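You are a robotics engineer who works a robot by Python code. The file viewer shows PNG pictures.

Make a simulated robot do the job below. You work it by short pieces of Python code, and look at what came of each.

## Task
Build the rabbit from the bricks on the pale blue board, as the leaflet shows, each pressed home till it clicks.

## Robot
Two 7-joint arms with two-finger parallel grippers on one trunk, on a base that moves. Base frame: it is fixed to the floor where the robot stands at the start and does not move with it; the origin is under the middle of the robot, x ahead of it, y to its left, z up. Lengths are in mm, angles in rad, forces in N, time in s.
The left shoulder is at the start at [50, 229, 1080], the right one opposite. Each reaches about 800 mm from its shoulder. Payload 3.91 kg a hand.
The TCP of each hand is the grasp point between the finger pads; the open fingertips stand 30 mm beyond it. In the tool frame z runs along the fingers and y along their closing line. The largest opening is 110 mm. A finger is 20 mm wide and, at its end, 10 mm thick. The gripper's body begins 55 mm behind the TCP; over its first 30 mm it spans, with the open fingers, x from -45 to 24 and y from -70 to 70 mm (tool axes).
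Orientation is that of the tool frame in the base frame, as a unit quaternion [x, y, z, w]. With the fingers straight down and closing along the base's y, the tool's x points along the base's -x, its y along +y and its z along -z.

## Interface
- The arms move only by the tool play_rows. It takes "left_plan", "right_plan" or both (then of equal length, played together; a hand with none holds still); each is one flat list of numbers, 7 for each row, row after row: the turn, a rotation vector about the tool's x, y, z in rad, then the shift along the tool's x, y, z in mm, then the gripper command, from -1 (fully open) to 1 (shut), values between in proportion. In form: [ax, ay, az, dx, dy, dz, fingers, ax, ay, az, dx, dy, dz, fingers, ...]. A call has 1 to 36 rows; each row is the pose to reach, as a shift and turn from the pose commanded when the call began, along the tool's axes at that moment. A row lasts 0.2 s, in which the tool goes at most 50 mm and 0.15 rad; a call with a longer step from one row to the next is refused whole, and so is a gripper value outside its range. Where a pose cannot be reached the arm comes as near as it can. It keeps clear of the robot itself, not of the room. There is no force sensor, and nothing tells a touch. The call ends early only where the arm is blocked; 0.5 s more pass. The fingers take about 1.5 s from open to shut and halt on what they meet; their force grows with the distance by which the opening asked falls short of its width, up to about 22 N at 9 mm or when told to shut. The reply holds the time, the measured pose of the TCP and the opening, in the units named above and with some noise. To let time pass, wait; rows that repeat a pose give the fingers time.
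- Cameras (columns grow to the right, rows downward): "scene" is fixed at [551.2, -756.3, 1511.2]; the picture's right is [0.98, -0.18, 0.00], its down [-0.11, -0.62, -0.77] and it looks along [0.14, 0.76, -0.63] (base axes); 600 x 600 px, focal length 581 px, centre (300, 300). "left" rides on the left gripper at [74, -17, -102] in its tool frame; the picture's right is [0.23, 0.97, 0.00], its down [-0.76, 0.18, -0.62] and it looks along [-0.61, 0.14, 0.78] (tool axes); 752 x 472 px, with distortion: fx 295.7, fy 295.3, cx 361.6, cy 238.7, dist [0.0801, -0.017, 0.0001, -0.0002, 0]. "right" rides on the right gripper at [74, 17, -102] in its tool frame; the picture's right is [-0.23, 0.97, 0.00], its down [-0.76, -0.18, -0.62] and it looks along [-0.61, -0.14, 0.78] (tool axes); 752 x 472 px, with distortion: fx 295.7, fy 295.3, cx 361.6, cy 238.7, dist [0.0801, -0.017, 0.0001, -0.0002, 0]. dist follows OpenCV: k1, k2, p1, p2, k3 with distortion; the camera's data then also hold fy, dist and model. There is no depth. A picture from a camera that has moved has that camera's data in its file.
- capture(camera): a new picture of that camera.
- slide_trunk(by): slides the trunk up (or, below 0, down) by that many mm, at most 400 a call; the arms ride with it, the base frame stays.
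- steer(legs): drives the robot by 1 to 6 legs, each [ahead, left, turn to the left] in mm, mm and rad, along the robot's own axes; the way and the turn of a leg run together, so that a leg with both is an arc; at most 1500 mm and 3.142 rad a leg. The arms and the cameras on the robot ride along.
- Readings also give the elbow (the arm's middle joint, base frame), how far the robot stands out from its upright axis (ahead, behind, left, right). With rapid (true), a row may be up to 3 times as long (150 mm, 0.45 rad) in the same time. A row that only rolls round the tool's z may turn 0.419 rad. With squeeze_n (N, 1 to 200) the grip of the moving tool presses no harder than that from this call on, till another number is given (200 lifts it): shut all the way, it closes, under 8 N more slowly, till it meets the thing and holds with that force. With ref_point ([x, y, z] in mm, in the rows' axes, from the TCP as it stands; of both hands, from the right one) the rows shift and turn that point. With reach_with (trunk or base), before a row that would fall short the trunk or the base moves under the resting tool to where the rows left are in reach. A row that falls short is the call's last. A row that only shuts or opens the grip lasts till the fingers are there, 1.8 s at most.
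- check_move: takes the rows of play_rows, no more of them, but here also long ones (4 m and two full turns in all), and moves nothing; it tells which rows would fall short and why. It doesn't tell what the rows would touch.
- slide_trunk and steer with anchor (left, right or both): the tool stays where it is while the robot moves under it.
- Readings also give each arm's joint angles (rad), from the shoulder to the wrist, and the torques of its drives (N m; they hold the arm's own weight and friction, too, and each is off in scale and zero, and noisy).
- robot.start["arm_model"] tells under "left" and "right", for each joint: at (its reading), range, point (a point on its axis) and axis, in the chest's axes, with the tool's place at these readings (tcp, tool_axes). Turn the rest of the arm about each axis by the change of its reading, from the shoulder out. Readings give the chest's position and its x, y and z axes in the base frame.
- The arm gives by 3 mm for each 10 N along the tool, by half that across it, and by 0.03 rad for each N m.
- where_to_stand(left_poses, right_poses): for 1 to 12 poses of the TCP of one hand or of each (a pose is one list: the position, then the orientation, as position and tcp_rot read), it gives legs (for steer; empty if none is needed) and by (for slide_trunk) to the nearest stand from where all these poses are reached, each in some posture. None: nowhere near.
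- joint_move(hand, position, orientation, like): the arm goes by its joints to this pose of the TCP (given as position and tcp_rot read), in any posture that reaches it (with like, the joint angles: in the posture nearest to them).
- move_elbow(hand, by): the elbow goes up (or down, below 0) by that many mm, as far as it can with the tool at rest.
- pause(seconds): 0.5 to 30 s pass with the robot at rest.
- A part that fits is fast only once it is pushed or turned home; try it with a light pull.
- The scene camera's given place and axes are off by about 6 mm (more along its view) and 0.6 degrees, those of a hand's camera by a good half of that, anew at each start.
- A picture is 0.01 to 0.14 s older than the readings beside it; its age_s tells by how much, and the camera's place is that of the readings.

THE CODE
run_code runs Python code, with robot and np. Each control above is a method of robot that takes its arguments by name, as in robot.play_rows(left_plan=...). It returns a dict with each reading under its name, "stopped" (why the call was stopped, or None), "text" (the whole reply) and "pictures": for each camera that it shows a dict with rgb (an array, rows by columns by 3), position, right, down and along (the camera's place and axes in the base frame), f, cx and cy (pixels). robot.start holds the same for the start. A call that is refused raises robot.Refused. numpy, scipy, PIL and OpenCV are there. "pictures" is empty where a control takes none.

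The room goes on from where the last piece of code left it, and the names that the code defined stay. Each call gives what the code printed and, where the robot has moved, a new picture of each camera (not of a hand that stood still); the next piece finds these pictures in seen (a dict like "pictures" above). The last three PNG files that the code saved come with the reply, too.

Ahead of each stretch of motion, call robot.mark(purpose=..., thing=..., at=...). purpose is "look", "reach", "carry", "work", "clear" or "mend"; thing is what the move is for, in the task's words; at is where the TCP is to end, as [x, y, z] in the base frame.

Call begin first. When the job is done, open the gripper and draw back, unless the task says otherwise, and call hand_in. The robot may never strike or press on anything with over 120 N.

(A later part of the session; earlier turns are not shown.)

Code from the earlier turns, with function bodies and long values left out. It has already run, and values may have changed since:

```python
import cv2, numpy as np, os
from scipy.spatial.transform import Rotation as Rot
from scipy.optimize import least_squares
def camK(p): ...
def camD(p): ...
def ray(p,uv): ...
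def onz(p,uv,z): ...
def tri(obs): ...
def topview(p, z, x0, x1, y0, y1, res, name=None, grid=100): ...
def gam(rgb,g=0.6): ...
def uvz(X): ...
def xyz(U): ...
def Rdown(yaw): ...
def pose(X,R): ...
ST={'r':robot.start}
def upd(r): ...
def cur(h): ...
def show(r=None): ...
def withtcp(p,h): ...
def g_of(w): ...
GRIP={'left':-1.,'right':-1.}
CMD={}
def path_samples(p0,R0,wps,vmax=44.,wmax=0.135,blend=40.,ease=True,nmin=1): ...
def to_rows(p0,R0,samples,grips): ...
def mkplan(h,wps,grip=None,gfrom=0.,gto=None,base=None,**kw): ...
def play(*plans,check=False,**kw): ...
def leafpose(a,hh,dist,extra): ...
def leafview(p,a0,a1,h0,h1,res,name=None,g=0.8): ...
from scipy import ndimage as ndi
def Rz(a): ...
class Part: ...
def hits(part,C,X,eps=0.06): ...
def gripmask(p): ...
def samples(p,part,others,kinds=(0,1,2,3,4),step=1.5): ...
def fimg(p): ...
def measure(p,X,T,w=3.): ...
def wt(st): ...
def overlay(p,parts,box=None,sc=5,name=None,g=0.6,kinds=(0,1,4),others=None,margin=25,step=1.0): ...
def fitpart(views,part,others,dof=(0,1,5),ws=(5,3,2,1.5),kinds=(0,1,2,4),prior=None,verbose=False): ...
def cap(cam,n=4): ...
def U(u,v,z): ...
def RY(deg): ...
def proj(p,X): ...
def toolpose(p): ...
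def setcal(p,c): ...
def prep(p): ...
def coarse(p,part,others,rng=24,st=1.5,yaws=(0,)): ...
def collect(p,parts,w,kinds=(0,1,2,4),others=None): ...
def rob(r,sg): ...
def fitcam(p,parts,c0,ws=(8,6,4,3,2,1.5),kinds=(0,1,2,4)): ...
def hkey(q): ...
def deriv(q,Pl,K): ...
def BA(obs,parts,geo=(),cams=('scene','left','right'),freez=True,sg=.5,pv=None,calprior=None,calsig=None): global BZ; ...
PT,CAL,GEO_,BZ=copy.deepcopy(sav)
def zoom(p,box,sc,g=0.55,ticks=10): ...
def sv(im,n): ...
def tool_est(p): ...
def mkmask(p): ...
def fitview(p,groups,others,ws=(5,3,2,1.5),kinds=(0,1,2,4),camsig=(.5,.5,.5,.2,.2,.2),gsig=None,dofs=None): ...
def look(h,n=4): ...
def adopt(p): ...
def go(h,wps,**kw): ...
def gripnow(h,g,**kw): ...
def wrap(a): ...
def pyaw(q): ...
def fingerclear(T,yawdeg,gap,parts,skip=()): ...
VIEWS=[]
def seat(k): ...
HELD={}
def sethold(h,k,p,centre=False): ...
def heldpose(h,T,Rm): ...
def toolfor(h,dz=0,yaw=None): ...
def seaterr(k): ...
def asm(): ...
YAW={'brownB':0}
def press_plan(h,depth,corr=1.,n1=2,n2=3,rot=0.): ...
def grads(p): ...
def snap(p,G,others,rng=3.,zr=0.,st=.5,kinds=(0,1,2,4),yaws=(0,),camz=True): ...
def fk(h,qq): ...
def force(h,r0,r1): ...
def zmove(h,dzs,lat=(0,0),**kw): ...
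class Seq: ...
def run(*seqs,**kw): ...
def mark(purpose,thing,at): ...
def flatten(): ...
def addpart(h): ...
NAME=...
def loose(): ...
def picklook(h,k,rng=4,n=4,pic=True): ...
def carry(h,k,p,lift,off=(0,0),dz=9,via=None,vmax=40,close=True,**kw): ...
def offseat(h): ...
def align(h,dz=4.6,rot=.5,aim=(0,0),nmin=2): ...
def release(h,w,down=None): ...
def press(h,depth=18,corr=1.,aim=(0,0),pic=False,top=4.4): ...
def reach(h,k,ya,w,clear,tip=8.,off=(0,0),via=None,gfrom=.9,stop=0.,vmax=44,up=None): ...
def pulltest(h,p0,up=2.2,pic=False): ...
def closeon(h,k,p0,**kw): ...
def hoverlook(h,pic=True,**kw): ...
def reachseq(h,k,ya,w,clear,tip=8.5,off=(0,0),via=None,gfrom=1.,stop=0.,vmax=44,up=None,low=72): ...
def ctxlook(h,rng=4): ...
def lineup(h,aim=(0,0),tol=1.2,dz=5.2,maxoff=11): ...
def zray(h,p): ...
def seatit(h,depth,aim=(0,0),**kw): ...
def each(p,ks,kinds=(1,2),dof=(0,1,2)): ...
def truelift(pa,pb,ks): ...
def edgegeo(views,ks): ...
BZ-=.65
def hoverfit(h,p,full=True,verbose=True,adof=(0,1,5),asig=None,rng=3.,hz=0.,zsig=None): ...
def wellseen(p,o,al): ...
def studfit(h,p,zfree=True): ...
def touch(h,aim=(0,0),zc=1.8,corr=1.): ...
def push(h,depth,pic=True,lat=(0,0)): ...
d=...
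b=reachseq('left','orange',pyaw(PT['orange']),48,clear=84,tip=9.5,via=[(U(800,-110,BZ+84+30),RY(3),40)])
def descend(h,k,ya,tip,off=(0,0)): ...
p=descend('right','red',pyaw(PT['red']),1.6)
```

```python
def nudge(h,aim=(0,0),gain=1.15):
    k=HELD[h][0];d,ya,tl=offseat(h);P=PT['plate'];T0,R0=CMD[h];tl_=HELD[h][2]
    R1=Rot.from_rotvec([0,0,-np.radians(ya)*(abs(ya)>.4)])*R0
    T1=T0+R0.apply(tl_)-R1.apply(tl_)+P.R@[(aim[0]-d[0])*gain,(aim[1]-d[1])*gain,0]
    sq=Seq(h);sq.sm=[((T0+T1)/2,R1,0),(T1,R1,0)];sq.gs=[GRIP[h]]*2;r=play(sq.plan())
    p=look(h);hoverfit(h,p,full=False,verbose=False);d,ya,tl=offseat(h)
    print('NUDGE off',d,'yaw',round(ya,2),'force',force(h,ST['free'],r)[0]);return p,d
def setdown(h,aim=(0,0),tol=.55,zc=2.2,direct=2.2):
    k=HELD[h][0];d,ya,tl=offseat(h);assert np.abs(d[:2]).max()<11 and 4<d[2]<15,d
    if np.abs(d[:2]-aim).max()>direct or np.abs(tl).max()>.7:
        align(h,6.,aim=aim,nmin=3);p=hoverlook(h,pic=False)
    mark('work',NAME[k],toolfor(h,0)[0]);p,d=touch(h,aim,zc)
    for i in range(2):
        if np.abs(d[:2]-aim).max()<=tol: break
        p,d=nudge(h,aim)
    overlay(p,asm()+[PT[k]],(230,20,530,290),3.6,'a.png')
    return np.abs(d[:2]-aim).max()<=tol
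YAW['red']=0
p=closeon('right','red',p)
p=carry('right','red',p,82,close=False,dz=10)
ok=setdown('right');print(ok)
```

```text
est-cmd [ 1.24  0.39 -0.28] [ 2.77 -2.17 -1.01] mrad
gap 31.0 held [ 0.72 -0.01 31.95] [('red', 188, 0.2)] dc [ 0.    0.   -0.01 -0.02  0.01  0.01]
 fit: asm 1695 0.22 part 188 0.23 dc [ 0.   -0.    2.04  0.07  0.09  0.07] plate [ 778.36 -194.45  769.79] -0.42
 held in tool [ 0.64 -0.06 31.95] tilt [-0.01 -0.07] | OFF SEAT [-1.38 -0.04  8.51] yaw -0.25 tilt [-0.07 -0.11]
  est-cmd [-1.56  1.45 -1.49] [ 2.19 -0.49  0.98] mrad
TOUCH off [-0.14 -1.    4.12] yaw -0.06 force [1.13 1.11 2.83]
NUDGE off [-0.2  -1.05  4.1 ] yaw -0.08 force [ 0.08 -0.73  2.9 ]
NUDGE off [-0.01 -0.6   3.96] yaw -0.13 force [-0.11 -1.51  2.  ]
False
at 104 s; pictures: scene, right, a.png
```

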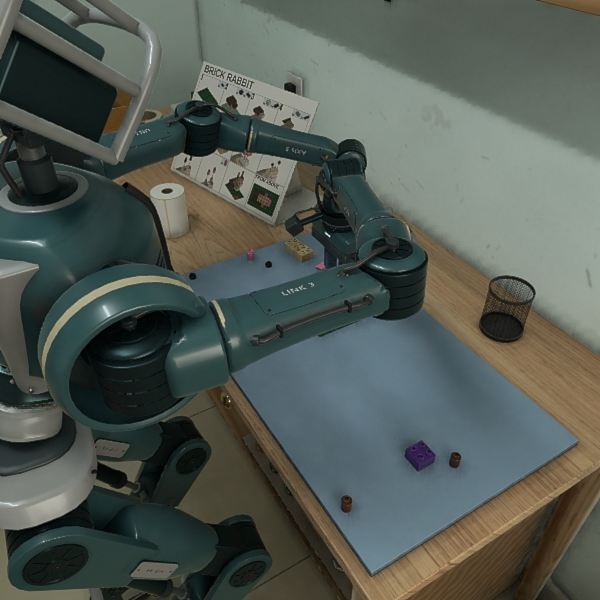

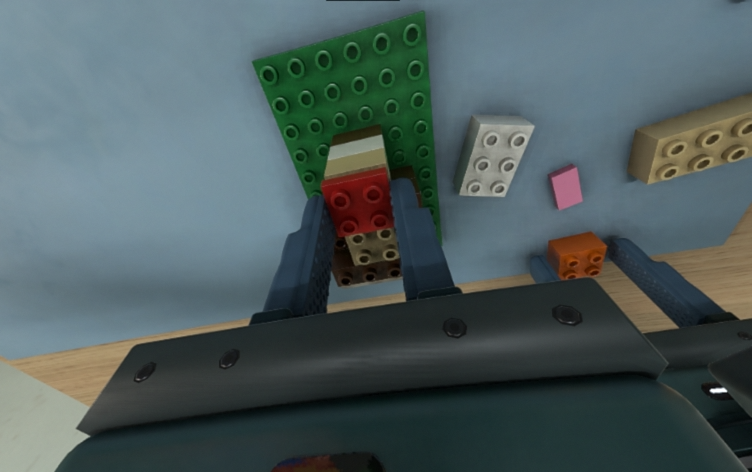

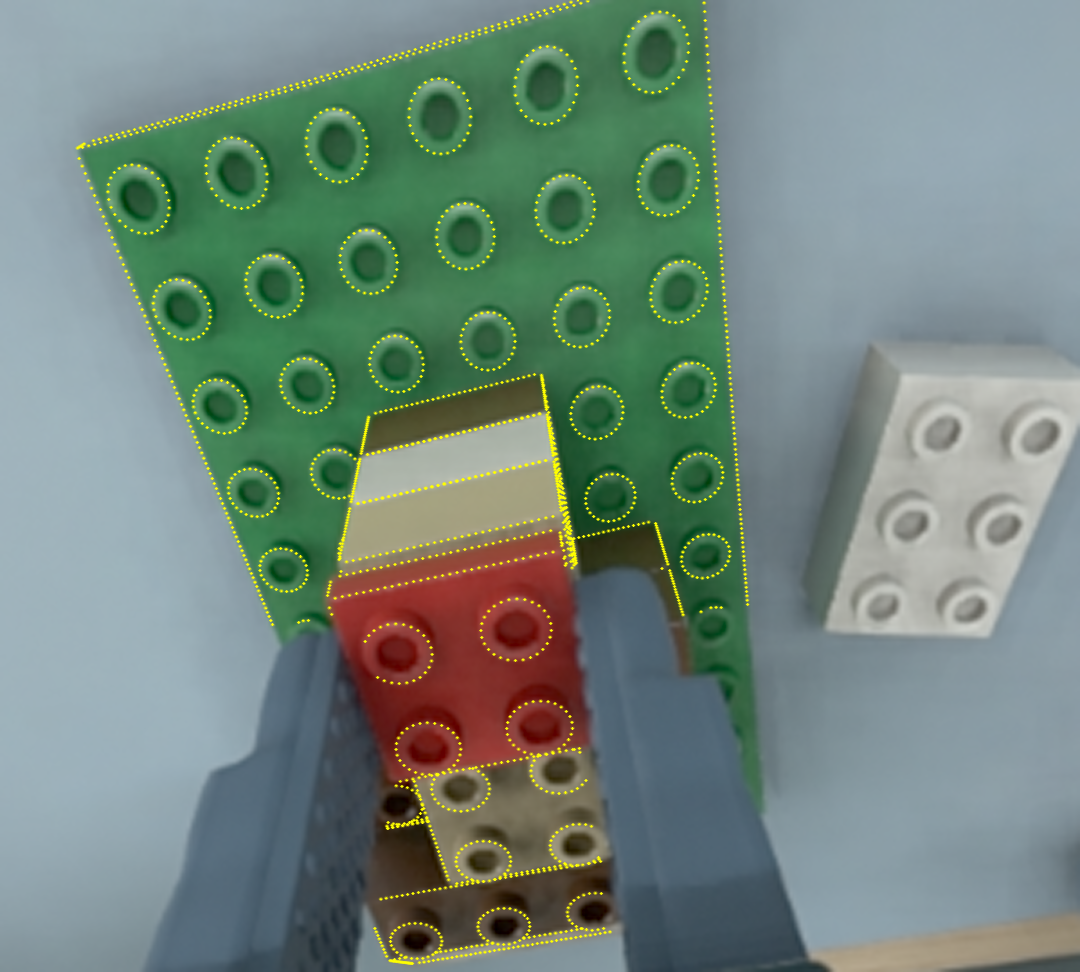

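```python
p,d=nudge('right',gain=.9)
if np.abs(d[:2]).max()<.55:
    p,d=push('right',13)
    if abs(zray('right',p)[2])<.8 and abs(d[2])<1.5: p,dd=pulltest('right',p);print(zray('right',p))
```

```text
NUDGE off [0.11 0.02 3.01] yaw -0.06 force [-0.11 -1.84  2.18]
force [-2.12 -5.44 19.87] gap 31.0
PRESSED off [-0.22  0.11  0.34] (edges [-0.21  0.12  0.34] ) on ray [ 0.01  0.06 -0.05] held [ 0.95 -0.04 31.42] defl -12.8
PULL: hand up 1.3 seat up 1.3 part off seat [-0.24  0.15  0.22] was [-0.22  0.11  0.34] force [ 0.65 -0.39 -1.64] [(1671, 0.2), (188, 0.22)]
[ 0.02  0.08 -0.2 ]
at 107 s; pictures: scene, a.png
```

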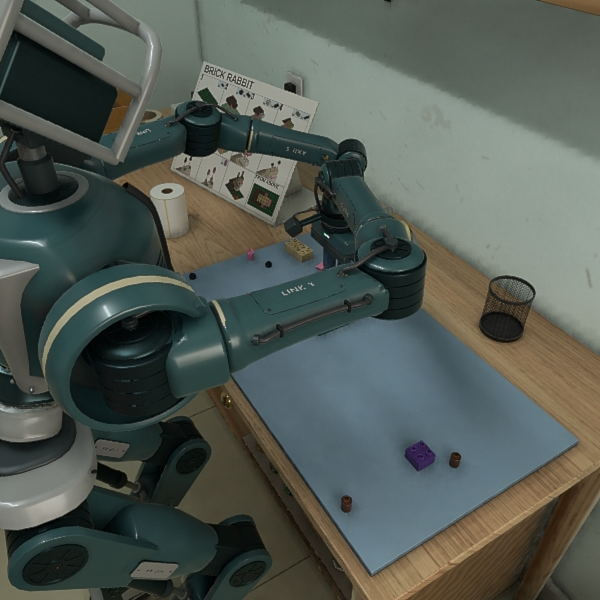

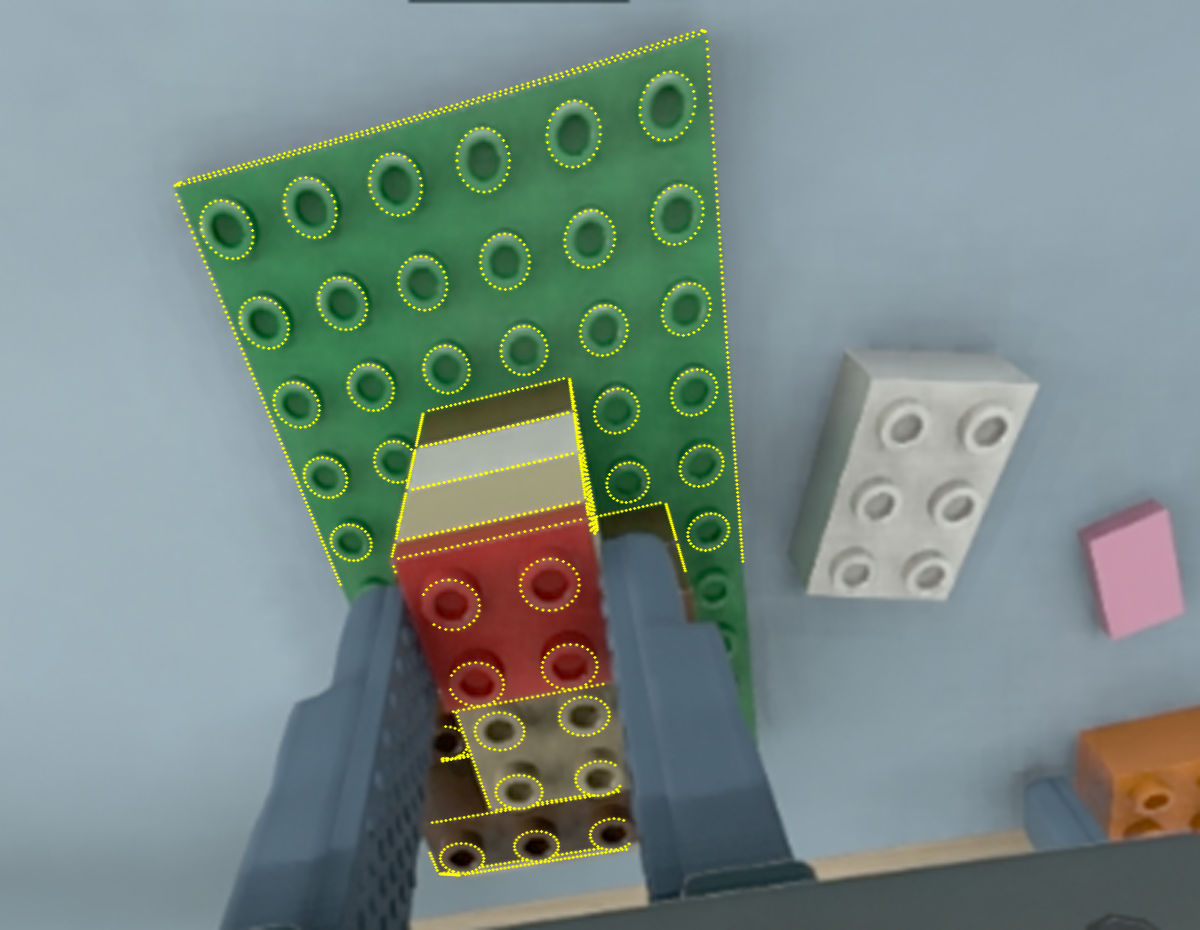

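```python
release('right',44)
a=reachseq('right','earA',-25,36,clear=92,tip=9)
mark('reach',NAME['earA'],a.end()[0]);run(a);show()
pR=picklook('right','earA',pic=False);overlay(pR,list(PT.values()),(250,60,500,300),4,'b.png')
p=picklook('left','orange',pic=False)
```

```text
earA finger room [(22.2, 'purple'), (155.0, 'earB'), (306.0, 'plate')]
left [850.2, 275.0, 811.4] uv [892.53 -43.02 811.4 ] [-0.22, 0.975, 0.002, 0.001] gap 47.8 q [1.559, 0.337, -1.85, 0.923, -1.41, 1.339, -2.487] elbow [562.3, 318.0, 1066.8]
right [877.3, -287.6, 809.3] uv [ 719.17 -578.93  809.3 ] [0.037, 0.999, 0.0, -0.002] gap 35.9 q [1.478, 1.199, -1.698, 1.78, -1.644, 1.37, -2.117] elbow [689.4, -514.0, 1065.8]
t 110.0 stopped None base [341.4, -97.9, 0.355] [344.1, -100.1, 1076.5] [653.0, 295.0, 383.0, 574.0]
[('earA', 102, 0.34), ('purple', 284, 0.21)] dc [-0.   -0.    0.4   0.06 -0.02 -0.01]
 part in tool [-0.88  0.51 41.08] yaw 16.92 tool tilt [-0.3   0.09]
  est-cmd [-0.34 -1.05  2.09] [1.52 5.3  0.44] mrad
[('orange', 280, 0.22), ('tanA', 266, 0.12)] dc [ 0.   -0.    0.3  -0.05  0.08  0.07]
 part in tool [-0.61 -0.91 40.82] yaw 0.28 tool tilt [-0.02  0.18]
  est-cmd [ 1.34  0.33 -0.11] [ 2.08 -0.64  2.8 ] mrad
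at 110 s; pictures: scene, right, b.png
```

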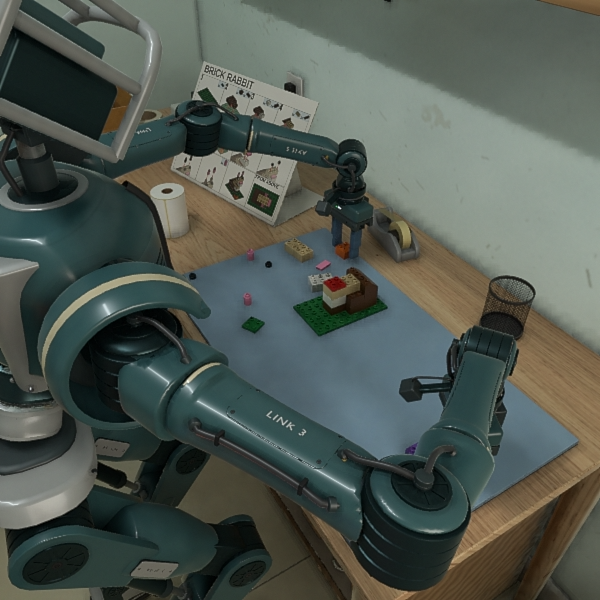

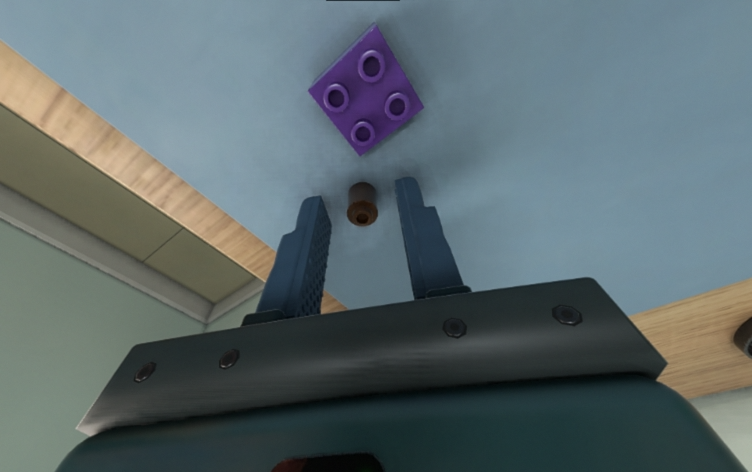

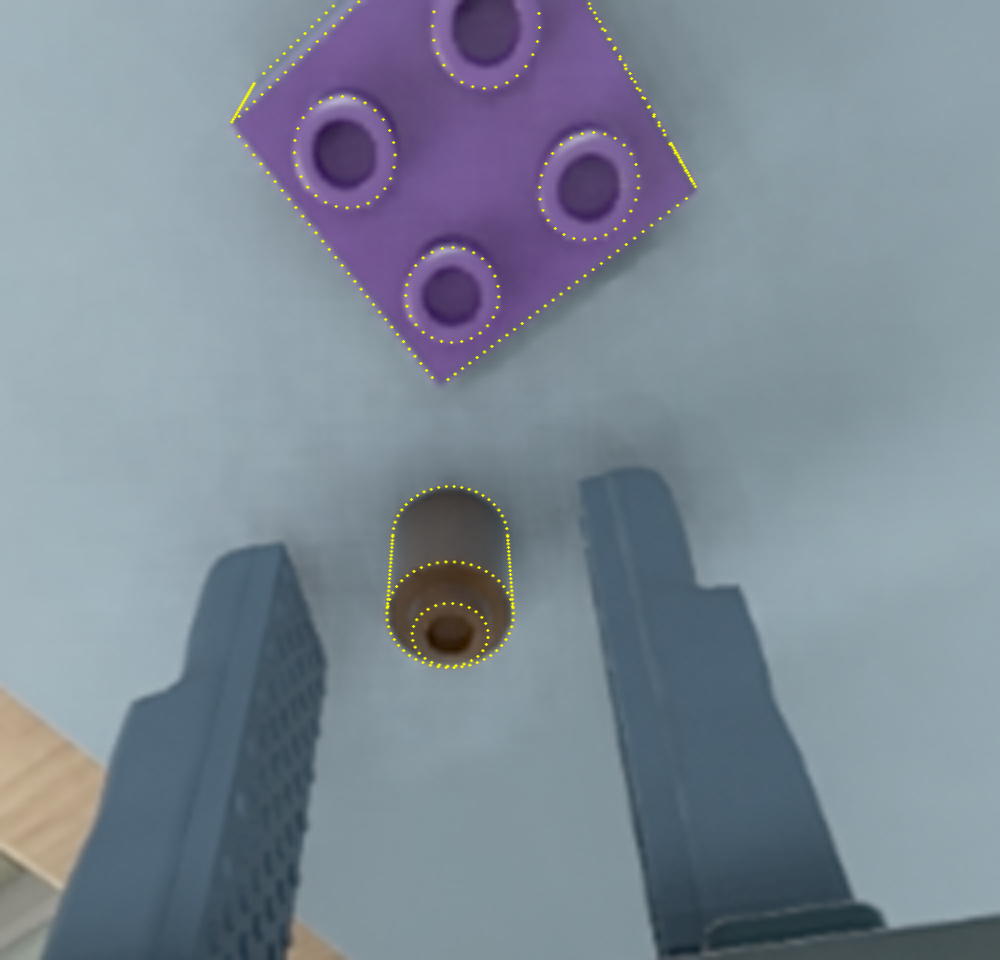

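```python
YAW['orange']=0
p=closeon('left','orange',p)
p=carry('left','orange',p,40,close=False,dz=10,via=[(U(740,-110,BZ+42+41),RY(1),30)])
ok=setdown('left');print(ok)
if ok:
    p,d=push('left',11)
    if abs(zray('left',p)[2])<.8 and abs(d[2])<1.5: p,dd=pulltest('left',p);print(zray('left',p))
```

```text
est-cmd [ 0.06 -0.01  0.27] [ 0.13 -0.54 -0.04] mrad
gap 30.6 held [-0.69 -0.14 41.1 ] [('orange', 202, 0.25), ('tanA', 271, 0.14)] dc [ 0.   -0.    0.07 -0.01  0.11  0.09]
 fit: asm 725 0.21 part 206 0.24 dc [ 0.   -0.    1.07 -0.35  0.04  0.03] plate [ 777.22 -192.77  769.79] -0.63
 held in tool [-0.64 -0.18 41.1 ] tilt [-0.09  0.16] | OFF SEAT [-2.33 -2.18  9.82] yaw 0.27 tilt [ 0.21 -0.  ]
  est-cmd [-1.99 -0.95 -0.18] [-1.22  3.48 -1.03] mrad
 fit: asm 719 0.25 part 208 0.25 dc [-0.    0.   -1.11  0.04  0.16  0.13] plate [ 777.8  -193.14  769.79] -0.61
 held in tool [-0.62 -0.18 41.1 ] tilt [-0.09  0.16] | OFF SEAT [-0.31 -0.67  5.45] yaw 0.26 tilt [0.   0.11]
  est-cmd [ 0.23 -0.98 -0.55] [-1.2  -2.33  5.29] mrad
TOUCH off [0.11 0.75 4.4 ] yaw -0.28 force [ 1.2  -0.06  4.96]
NUDGE off [-0.17 -0.06  3.58] yaw -0.1 force [0.54 0.85 2.33]
True
force [-2.13  5.72 20.34] gap 30.7
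PRESSED off [-0.27  0.04  0.48] (edges [-0.77 -0.15  1.37] ) on ray [-0.02  0.1   0.05] held [-0.46 -0.12 40.13] defl -10.5
PULL: hand up 1.5 seat up 2.0 part off seat [-0.29 -0.05  0.6 ] was [-0.27  0.04  0.48] force [ 0.3  -0.37 -3.04] [(699, 0.19), (206, 0.2)]
[-0.    0.02  0.11]
at 117 s; pictures: scene, left, a.png
```

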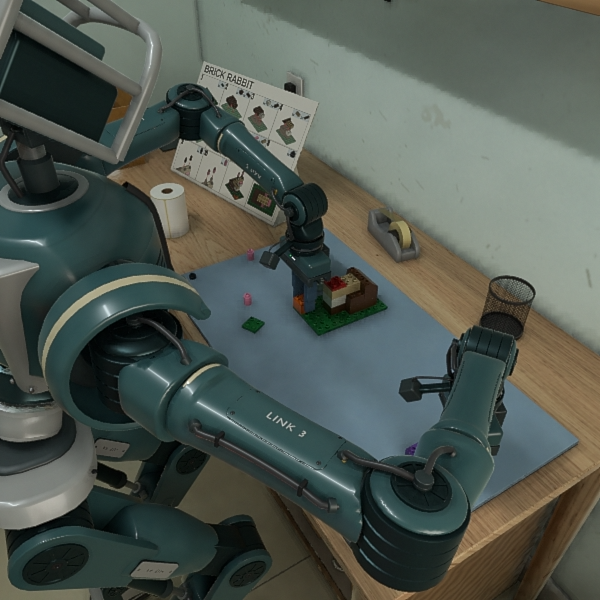

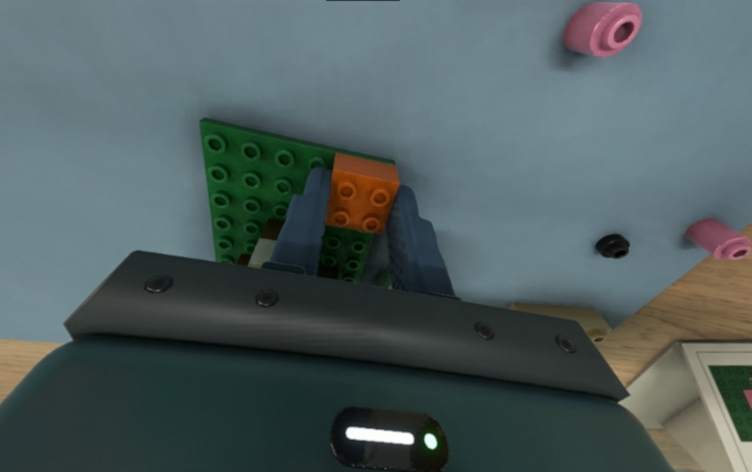

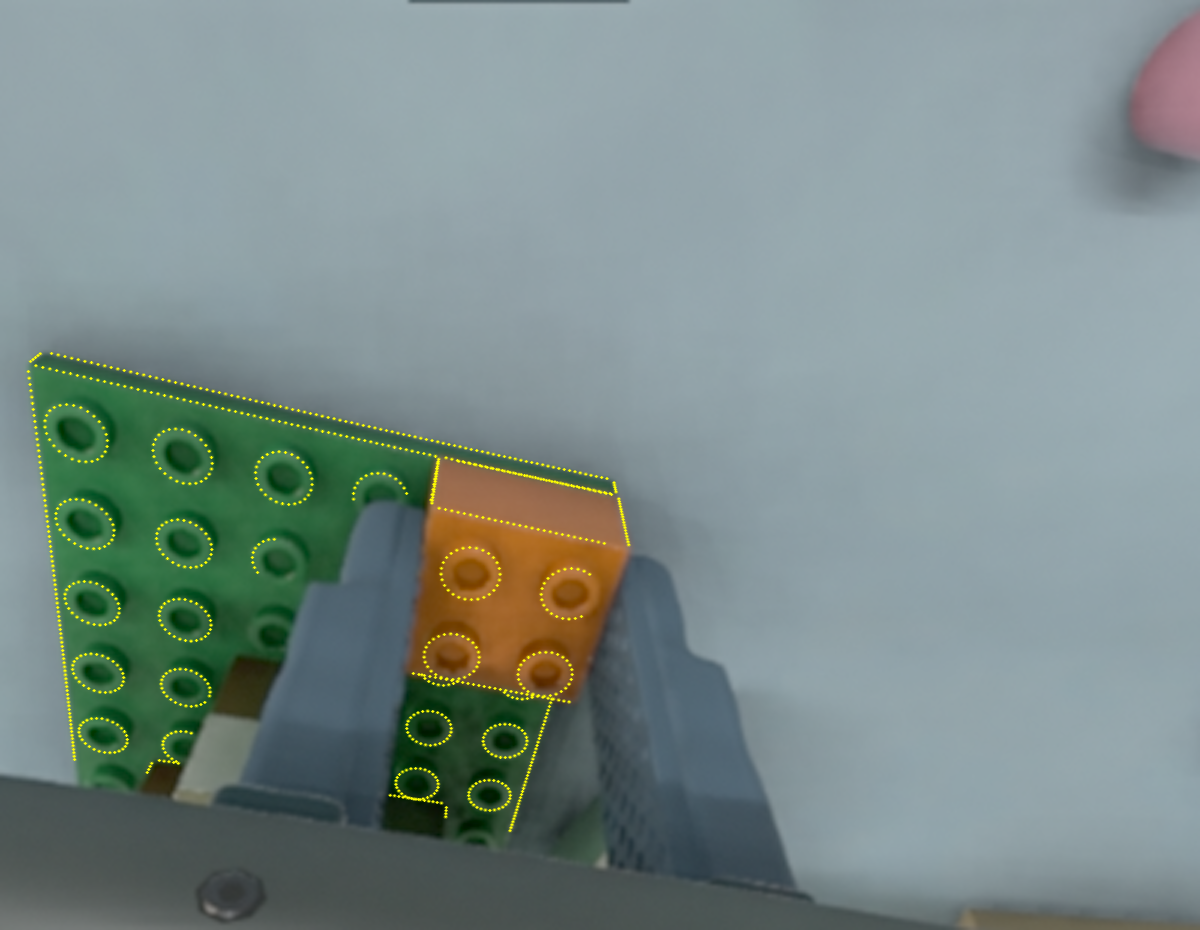

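```python
release('left',44)
k='green22';b=reachseq('left',k,pyaw(PT[k]),48,clear=42,tip=1.6,stop=12,low=62)
mark('reach',NAME[k],PT[k].t+[0,0,31.6]);run(b)
p=picklook('left',k,pic=False)
p=descend('left',k,pyaw(PT[k]),1.6)
```

```text
green22 finger room [(33.8, 'pinkA'), (64.6, 'orange'), (64.6, 'plate')]
[('green22', 257, 0.25)] dc [-0.    0.   -0.22 -0.01  0.01  0.01]
 part in tool [ 1.45  0.69 43.28] yaw -0.38 tool tilt [0.12 0.25]
  est-cmd [ 0.66  0.04 -0.32] [ 4.33 -2.   -6.37] mrad
[('green22', 255, 0.26)] dc [ 0.   -0.   -0.25  0.01  0.01  0.01]
 part in tool [-0.42  0.18 32.65] yaw 0.04 tool tilt [ 0.03 -0.28]
  est-cmd [-0.45  0.51  1.06] [-4.89 -0.45  0.23] mrad
at 120 s; pictures: scene, left, a.png
```

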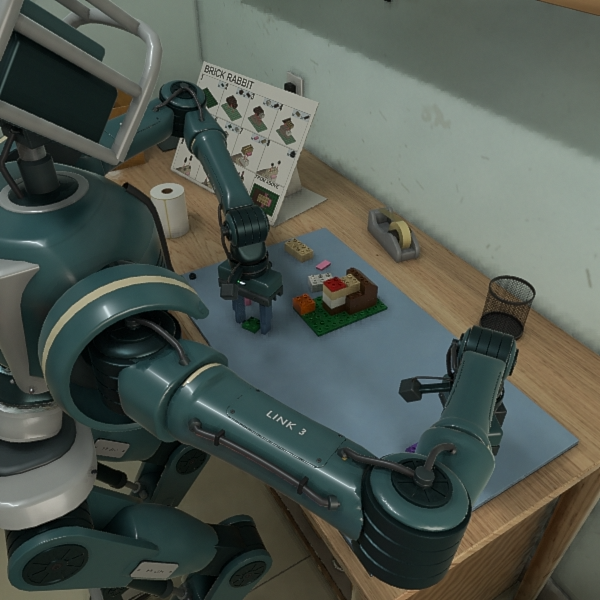

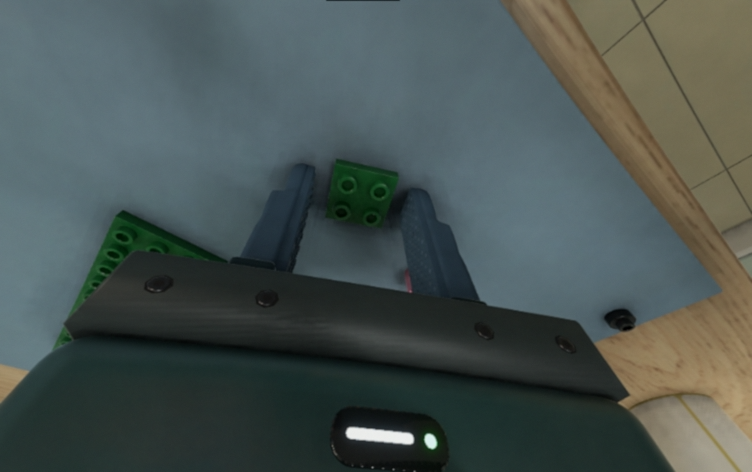

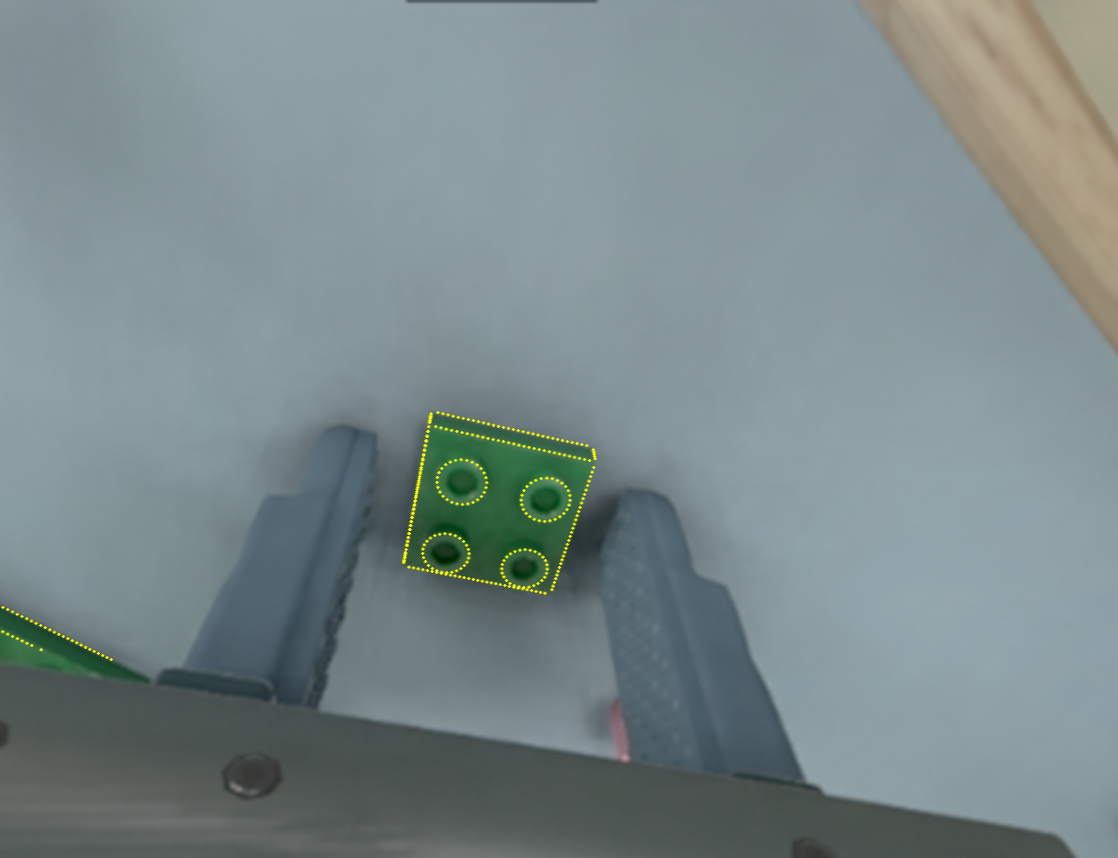

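```python
def finish(h,depth):
    p,d=push(h,depth)
    if abs(zray(h,p)[2])<.8 and abs(d[2])<1.5:
        p,dd=pulltest(h,p);zr=zray(h,p);print('after pull, on ray',zr);return p,abs(zr[2])<.7
    print('NOT HOME');return p,False
YAW['green22']=0
p=closeon('left','green22',p)
p=carry('left','green22',p,44,close=False,dz=10)
ok=setdown('left');print(ok)
if ok: p,ok=finish('left',11)
```

```text
est-cmd [-0.01 -0.03 -0.33] [-0.34 -0.03  0.06] mrad
gap 30.7 held [-0.96 -0.02 32.32] [('green22', 190, 0.22)] dc [-0.    0.    0.06 -0.04 -0.   -0.  ]
 fit: asm 950 0.23 part 190 0.24 dc [-0.   -0.   -0.69 -0.15  0.26  0.21] plate [ 777.6  -194.47  769.79] -0.98
 held in tool [-1.07 -0.04 32.32] tilt [ 0.2  -0.22] | OFF SEAT [ 0.67  1.23 10.85] yaw 0.44 tilt [-0.18  0.11]
  est-cmd [1.26 0.33 0.85] [-0.69 -3.55  0.9 ] mrad
TOUCH off [-0.42 -0.69  4.08] yaw 0.09 force [-0.96  1.08  6.49]
NUDGE off [-0.41 -0.64  4.02] yaw 0.08 force [ 0.29 -2.01  3.02]
NUDGE off [0.1  0.05 3.23] yaw -0.01 force [ 0.28 -1.12  2.25]
True
force [-0.77 -0.35 21.54] gap 31.0
PRESSED off [-0.45 -0.07  0.72] (edges [ 0.18  0.01 -0.21] ) on ray [-0.    0.02 -0.03] held [-0.41 -0.18 31.25] defl -10.6
PULL: hand up 1.2 seat up 1.3 part off seat [0.22 0.1  0.1 ] was [-0.45 -0.07  0.72] force [-0.19 -0.19 -2.18] [(850, 0.2), (193, 0.29)]
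after pull, on ray [-0.01  0.06  0.49]
at 126 s; pictures: scene, left, a.png
```

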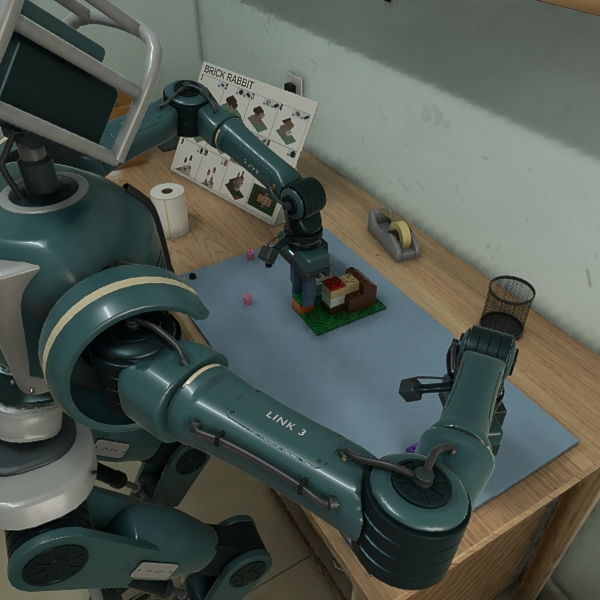

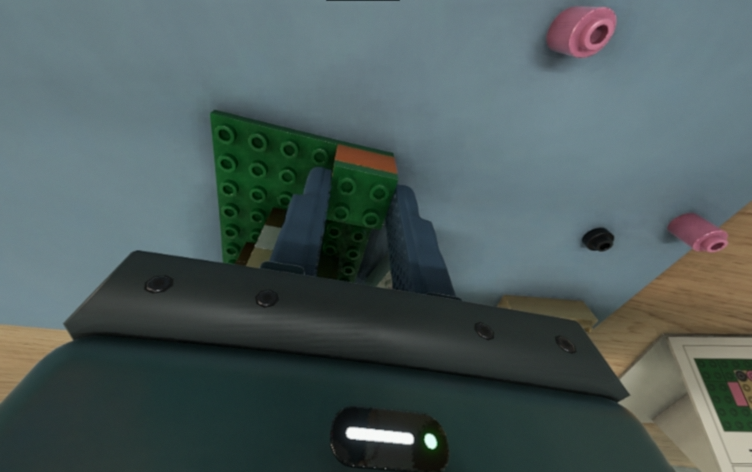

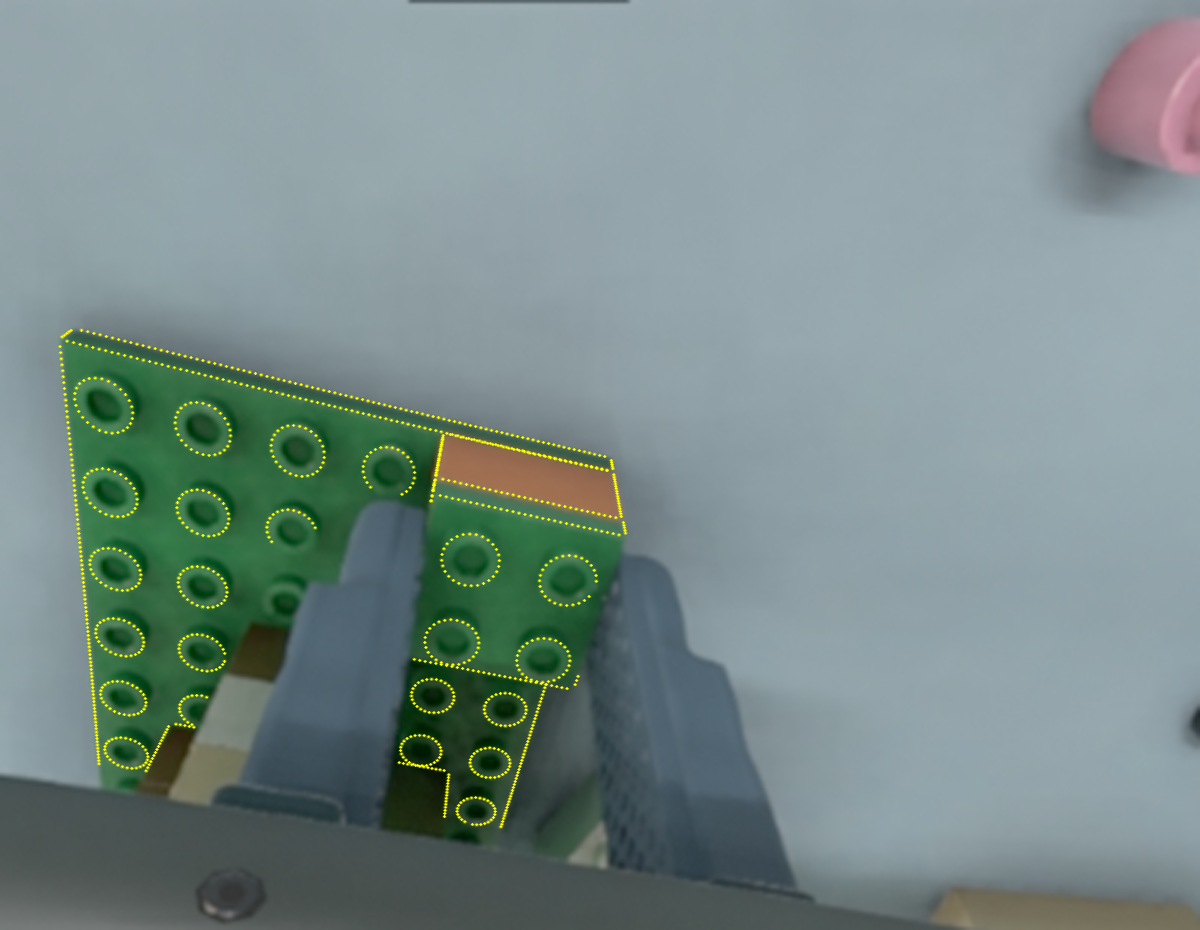

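```python
def shift(pa,pb,box):
    x0,y0,x1,y1=box;A=fimg(pa)[y0:y1,x0:x1].mean(2);B=fimg(pb).mean(2)
    yy,xx=np.mgrid[y0:y1,x0:x1].astype(np.float32)
    hp=lambda Z: Z-ndi.gaussian_filter(Z,4)
    a=hp(A)
    def f(v): b=hp(ndi.map_coordinates(B,[yy+v[1],xx+v[0]],order=3));return (a/a.std()-b/b.std()).ravel()
    best=min([(np.sum(f((i,j))**2),(i,j)) for i in range(-6,7,2) for j in range(-6,7,2)])[1]
    return least_squares(f,np.array(best,float)+.01).x
pa,pb=VIEWS[-2],VIEWS[-1]
for nm,box in(('green',(337,172,392,222)),('orange+plate edge',(330,140,402,172)),('plate',(215,120,300,200)),('pink',(550,5,620,62)),('black',(580,222,618,255))): print(nm,shift(pa,pb,box))
print('lift',truelift(pa,pb,['pinkA','blackB','pinkB']))
print(studfit('left',p),zray('left',p));each(p,['plate','green22'])
sv(np.hstack([zoom(pa,(310,135,410,235),7,g=.5),zoom(pb,(310,135,410,235),7,g=.5)]),'a.png')
```

```text
green [-0.01  0.13]
orange+plate edge [-0.05  0.05]
plate [-0.28 -0.1 ]
pink [-8.34 -0.26]
black [-5.09 -1.28]
lift 0.33187229820509856
(array([-0.16,  0.09,  0.47]), np.float64(-0.2597382298516635), array([-0.16,  0.45])) [-0.02  0.11  0.24]
   plate 519 0.2 [-0.11 -0.    0.13] on ray [-0.   -0.02  0.01]
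   green22 116 0.19 [-0.22  0.16  0.53] on ray [-0.04  0.2   0.22]
at 126 s; pictures: a.png
```

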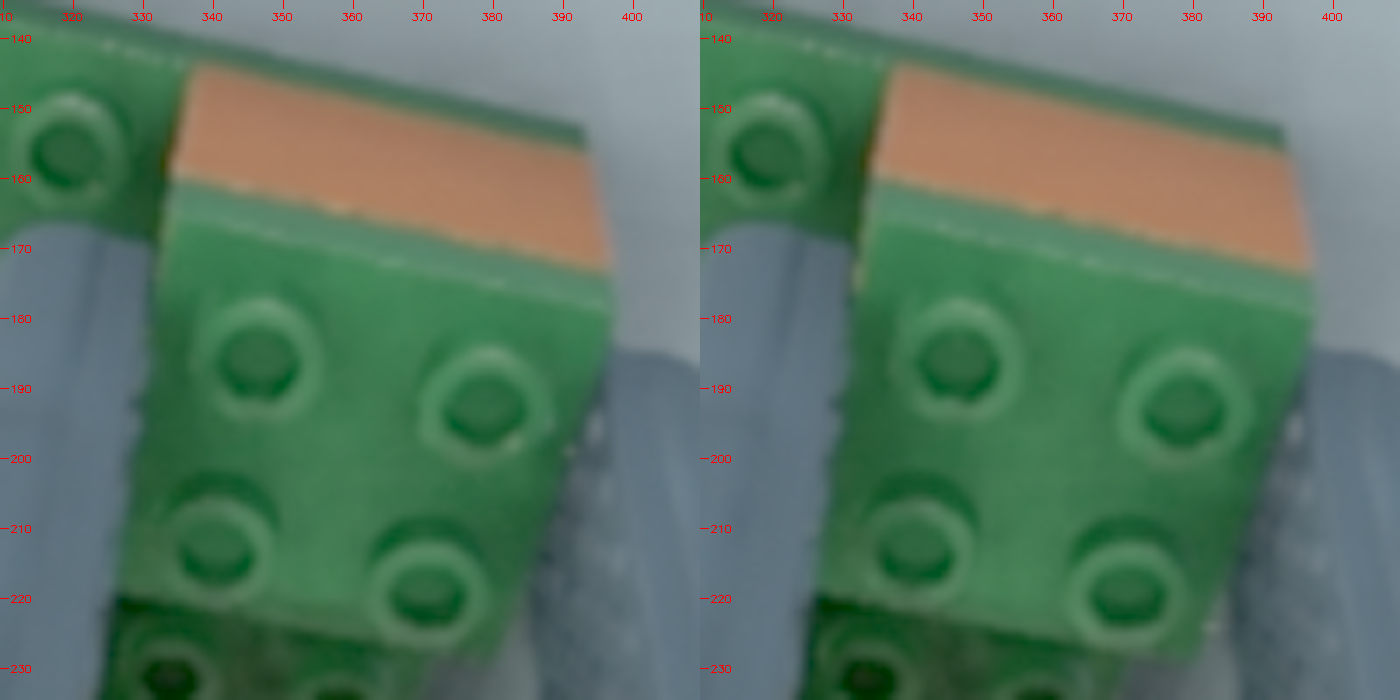

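```python
def faceview(p,xt=10.,res=8):
    T,Rm=tool_est(p);ys=np.arange(-75,75,1/res);zs=np.arange(-50,38,1/res);Y,Z=np.meshgrid(ys,zs)
    X=np.c_[np.full(Y.size,xt),Y.ravel(),Z.ravel()]@Rm.T+T;uv=proj(p,X).astype(np.float32)
    im=gam(cv2.remap(p['rgb'],uv[:,0].reshape(Y.shape),uv[:,1].reshape(Y.shape),cv2.INTER_CUBIC),.5).copy()
    for y in range(-70,75,10): j=int((y+75)*res);cv2.line(im,(j,0),(j,im.shape[0]),(255,255,0),1);cv2.putText(im,str(y),(j+2,12),0,.4,(255,0,0))
    for z in range(-40,38,10): i=int((z+50)*res);cv2.line(im,(0,i),(im.shape[1],i),(255,255,0),1);cv2.putText(im,str(z),(2,i-2),0,.4,(255,0,0))
    return im
print(pR['gap']);sv(faceview(pR),'a.png')
flatten();PT['green22'].R,PT['green22'].t=seat('green22')
def room3(T,Rq,gap,parts,skip=()):
    pts=[]
    for sg in(-1,1):
        for z in np.arange(30,-56,-2.):
            th=10.5 if z>14 else 19.
            pts+=[[x,sg*(gap/2+y),z] for x in(-10.3,-5,0,5,10.3) for y in(0,th/2,th)]
    pts+=[[x,y,-55] for x in np.linspace(-45,24,12) for y in np.linspace(-70,70,25)]
    g=Rq.apply(np.array(pts))+T;out=[]
    for q in parts:
        if q.name in skip: continue
        L=(g-q.t)@q.R;dz=np.maximum(np.maximum(L[:,2]-q.h,-L[:,2]),0)
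        d=np.maximum(np.hypot(L[:,0],L[:,1])-8,0) if q.kind=='round' else np.hypot(np.maximum(np.abs(L[:,0])-q.nx*8,0),np.maximum(np.abs(L[:,1])-q.ny*8,0))
        dm=np.hypot(d,dz).min()
        for x,y in q.studs(): dm=min(dm,np.hypot(np.maximum(np.hypot(L[:,0]-x,L[:,1]-y)-4.8,0),np.maximum(np.maximum(L[:,2]-q.h-4.1,q.h-L[:,2]),0)).min())
        out.append((round(float(dm),1),q.name))
    return sorted(out)[:4]
q=PT['white23'];ya=pyaw(q);print(uvz(PT['plate'].t),uvz(q.t),ya)
for w in(42,46):
    for off in(-8,-4,0): print(w,off,room3(q.t+[0,0,41.5]+RY(ya).apply([off,0,0]),RY(ya),w,PT.values(),['white23']))
```

```text
35.9
[[ 775.93 -192.07  769.79]] [[ 783.82 -113.87  769.79]] -17.12787498858762
42 -8 [(1.2, 'plate'), (2.8, 'brownA'), (3.4, 'brownD'), (18.8, 'tanB')]
42 -4 [(1.4, 'plate'), (3.9, 'brownA'), (4.4, 'brownD'), (19.3, 'tile')]
42 0 [(1.3, 'plate'), (5.0, 'brownA'), (5.4, 'brownD'), (19.5, 'tile')]
46 -8 [(0.9, 'brownA'), (1.2, 'plate'), (2.2, 'brownD'), (16.9, 'tanB')]
46 -4 [(1.2, 'plate'), (2.0, 'brownA'), (2.8, 'brownD'), (17.4, 'tile')]
46 0 [(1.2, 'plate'), (3.1, 'brownA'), (3.7, 'brownD'), (17.7, 'tile')]
at 126 s; pictures: a.png
```

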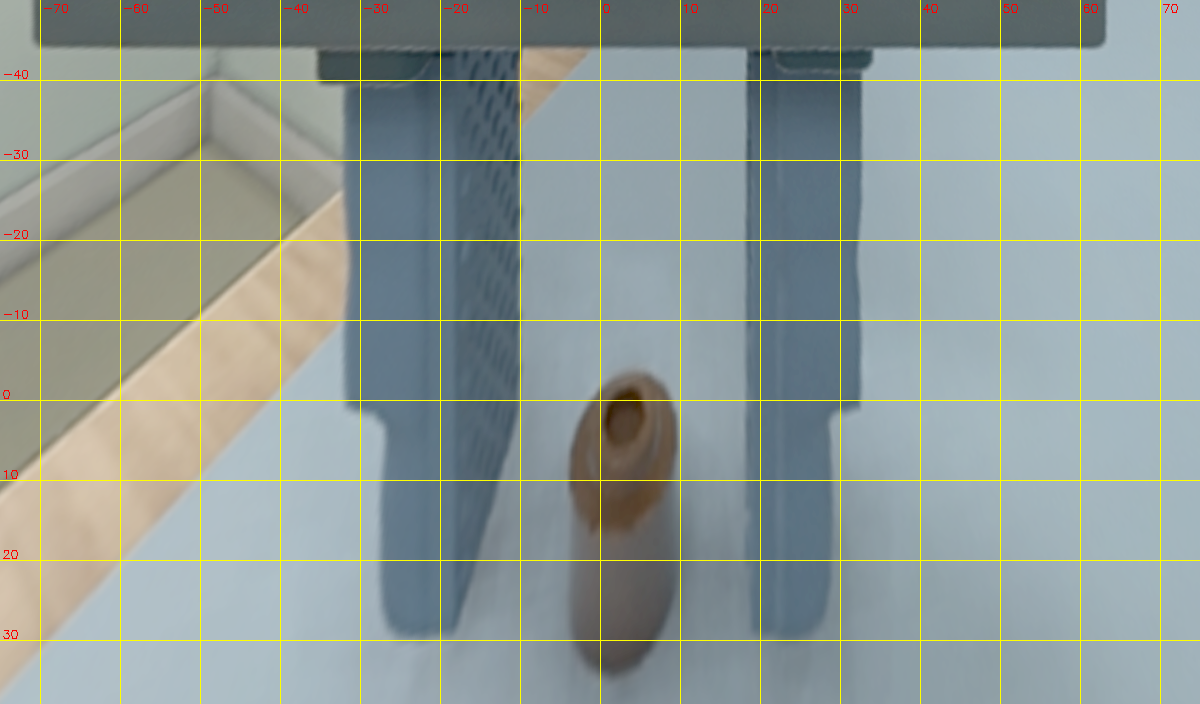

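```python
def room3(T,Rq,gap,parts,skip=()):
    pts=[]
    for sg in(-1,1):
        for z in np.arange(30,-56,-2.):
            th=10.5 if z>2 else 15.
            pts+=[[x,sg*(gap/2+y),z] for x in np.linspace(-10.2,10.2,9) for y in(0,th/4,th/2,th*.75,th)]
    pts+=[[x,y,-55] for x in np.linspace(-45,24,12) for y in np.linspace(-70,70,25)]
    g=Rq.apply(np.array(pts))+T;out=[]
    for q in parts:
        if q.name in skip: continue
        L=(g-q.t)@q.R;dz=np.maximum(np.maximum(L[:,2]-q.h,-L[:,2]),0)
        d=np.maximum(np.hypot(L[:,0],L[:,1])-8,0) if q.kind=='round' else np.hypot(np.maximum(np.abs(L[:,0])-q.nx*8,0),np.maximum(np.abs(L[:,1])-q.ny*8,0))
        dm=np.hypot(d,dz).min()
        for x,y in q.studs(): dm=min(dm,np.hypot(np.maximum(np.hypot(L[:,0]-x,L[:,1]-y)-4.8,0),np.maximum(np.maximum(L[:,2]-q.h-4.1,q.h-L[:,2]),0)).min())
        out.append((round(float(dm),1),q.name))
    return sorted(out)[:4]
def pathroom(sq,gap,skip=()):
    return min([room3(T,Rq,gap,[q for q in PT.values() if np.linalg.norm(q.t[:2]-T[:2])<150] or [PT['plate']],skip)[0]+(i,) for i,(T,Rq,_) in enumerate(sq.sm)])
ST['up']=1.8
release('left',41)
k='white23';b=reachseq('left',k,pyaw(PT[k]),41,clear=48,tip=11.5,off=(-3,4),stop=20,via=[(U(735,-112,BZ+80),RY(-8),20)],low=76)
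print(pathroom(b,41))
mark('reach',NAME[k],PT[k].t+[0,0,41.5]);run(b)
p=picklook('left',k)
q=PT[k];ya=pyaw(q);print(uvz(PT['plate'].t),uvz(q.t),ya)
for off in(-7,-4,0): print(off,room3(q.t+[0,0,41.5]+RY(ya).apply([off,0,0]),RY(ya),41,PT.values(),[k]))
```

```text
white23 finger room [(16.7, 'brownA'), (16.7, 'brownD'), (26.4, 'brownC')]
(9.1, 'white23', 4)
[('white23', 321, 0.2), ('tanA', 453, 0.19), ('plate', 1482, 0.23)] dc [-0.    0.    0.17  0.04  0.27  0.21]
 part in tool [ 0.32 -4.   60.22] yaw -0.26 tool tilt [-0.31 -0.07]
  est-cmd [-1.75  1.2  -1.28] [-1.15  5.46  1.38] mrad
[[ 776.17 -191.7   769.79]] [[ 784.31 -113.41  769.79]] -16.78515101547299
-7 [(1.5, 'plate'), (7.6, 'brownA'), (11.9, 'brownD'), (19.1, 'tile')]
-4 [(1.5, 'plate'), (8.4, 'brownA'), (12.7, 'brownD'), (19.1, 'tile')]
0 [(1.6, 'plate'), (9.5, 'brownA'), (13.8, 'brownD'), (19.4, 'tile')]
at 128 s; pictures: scene, left, a.png
```

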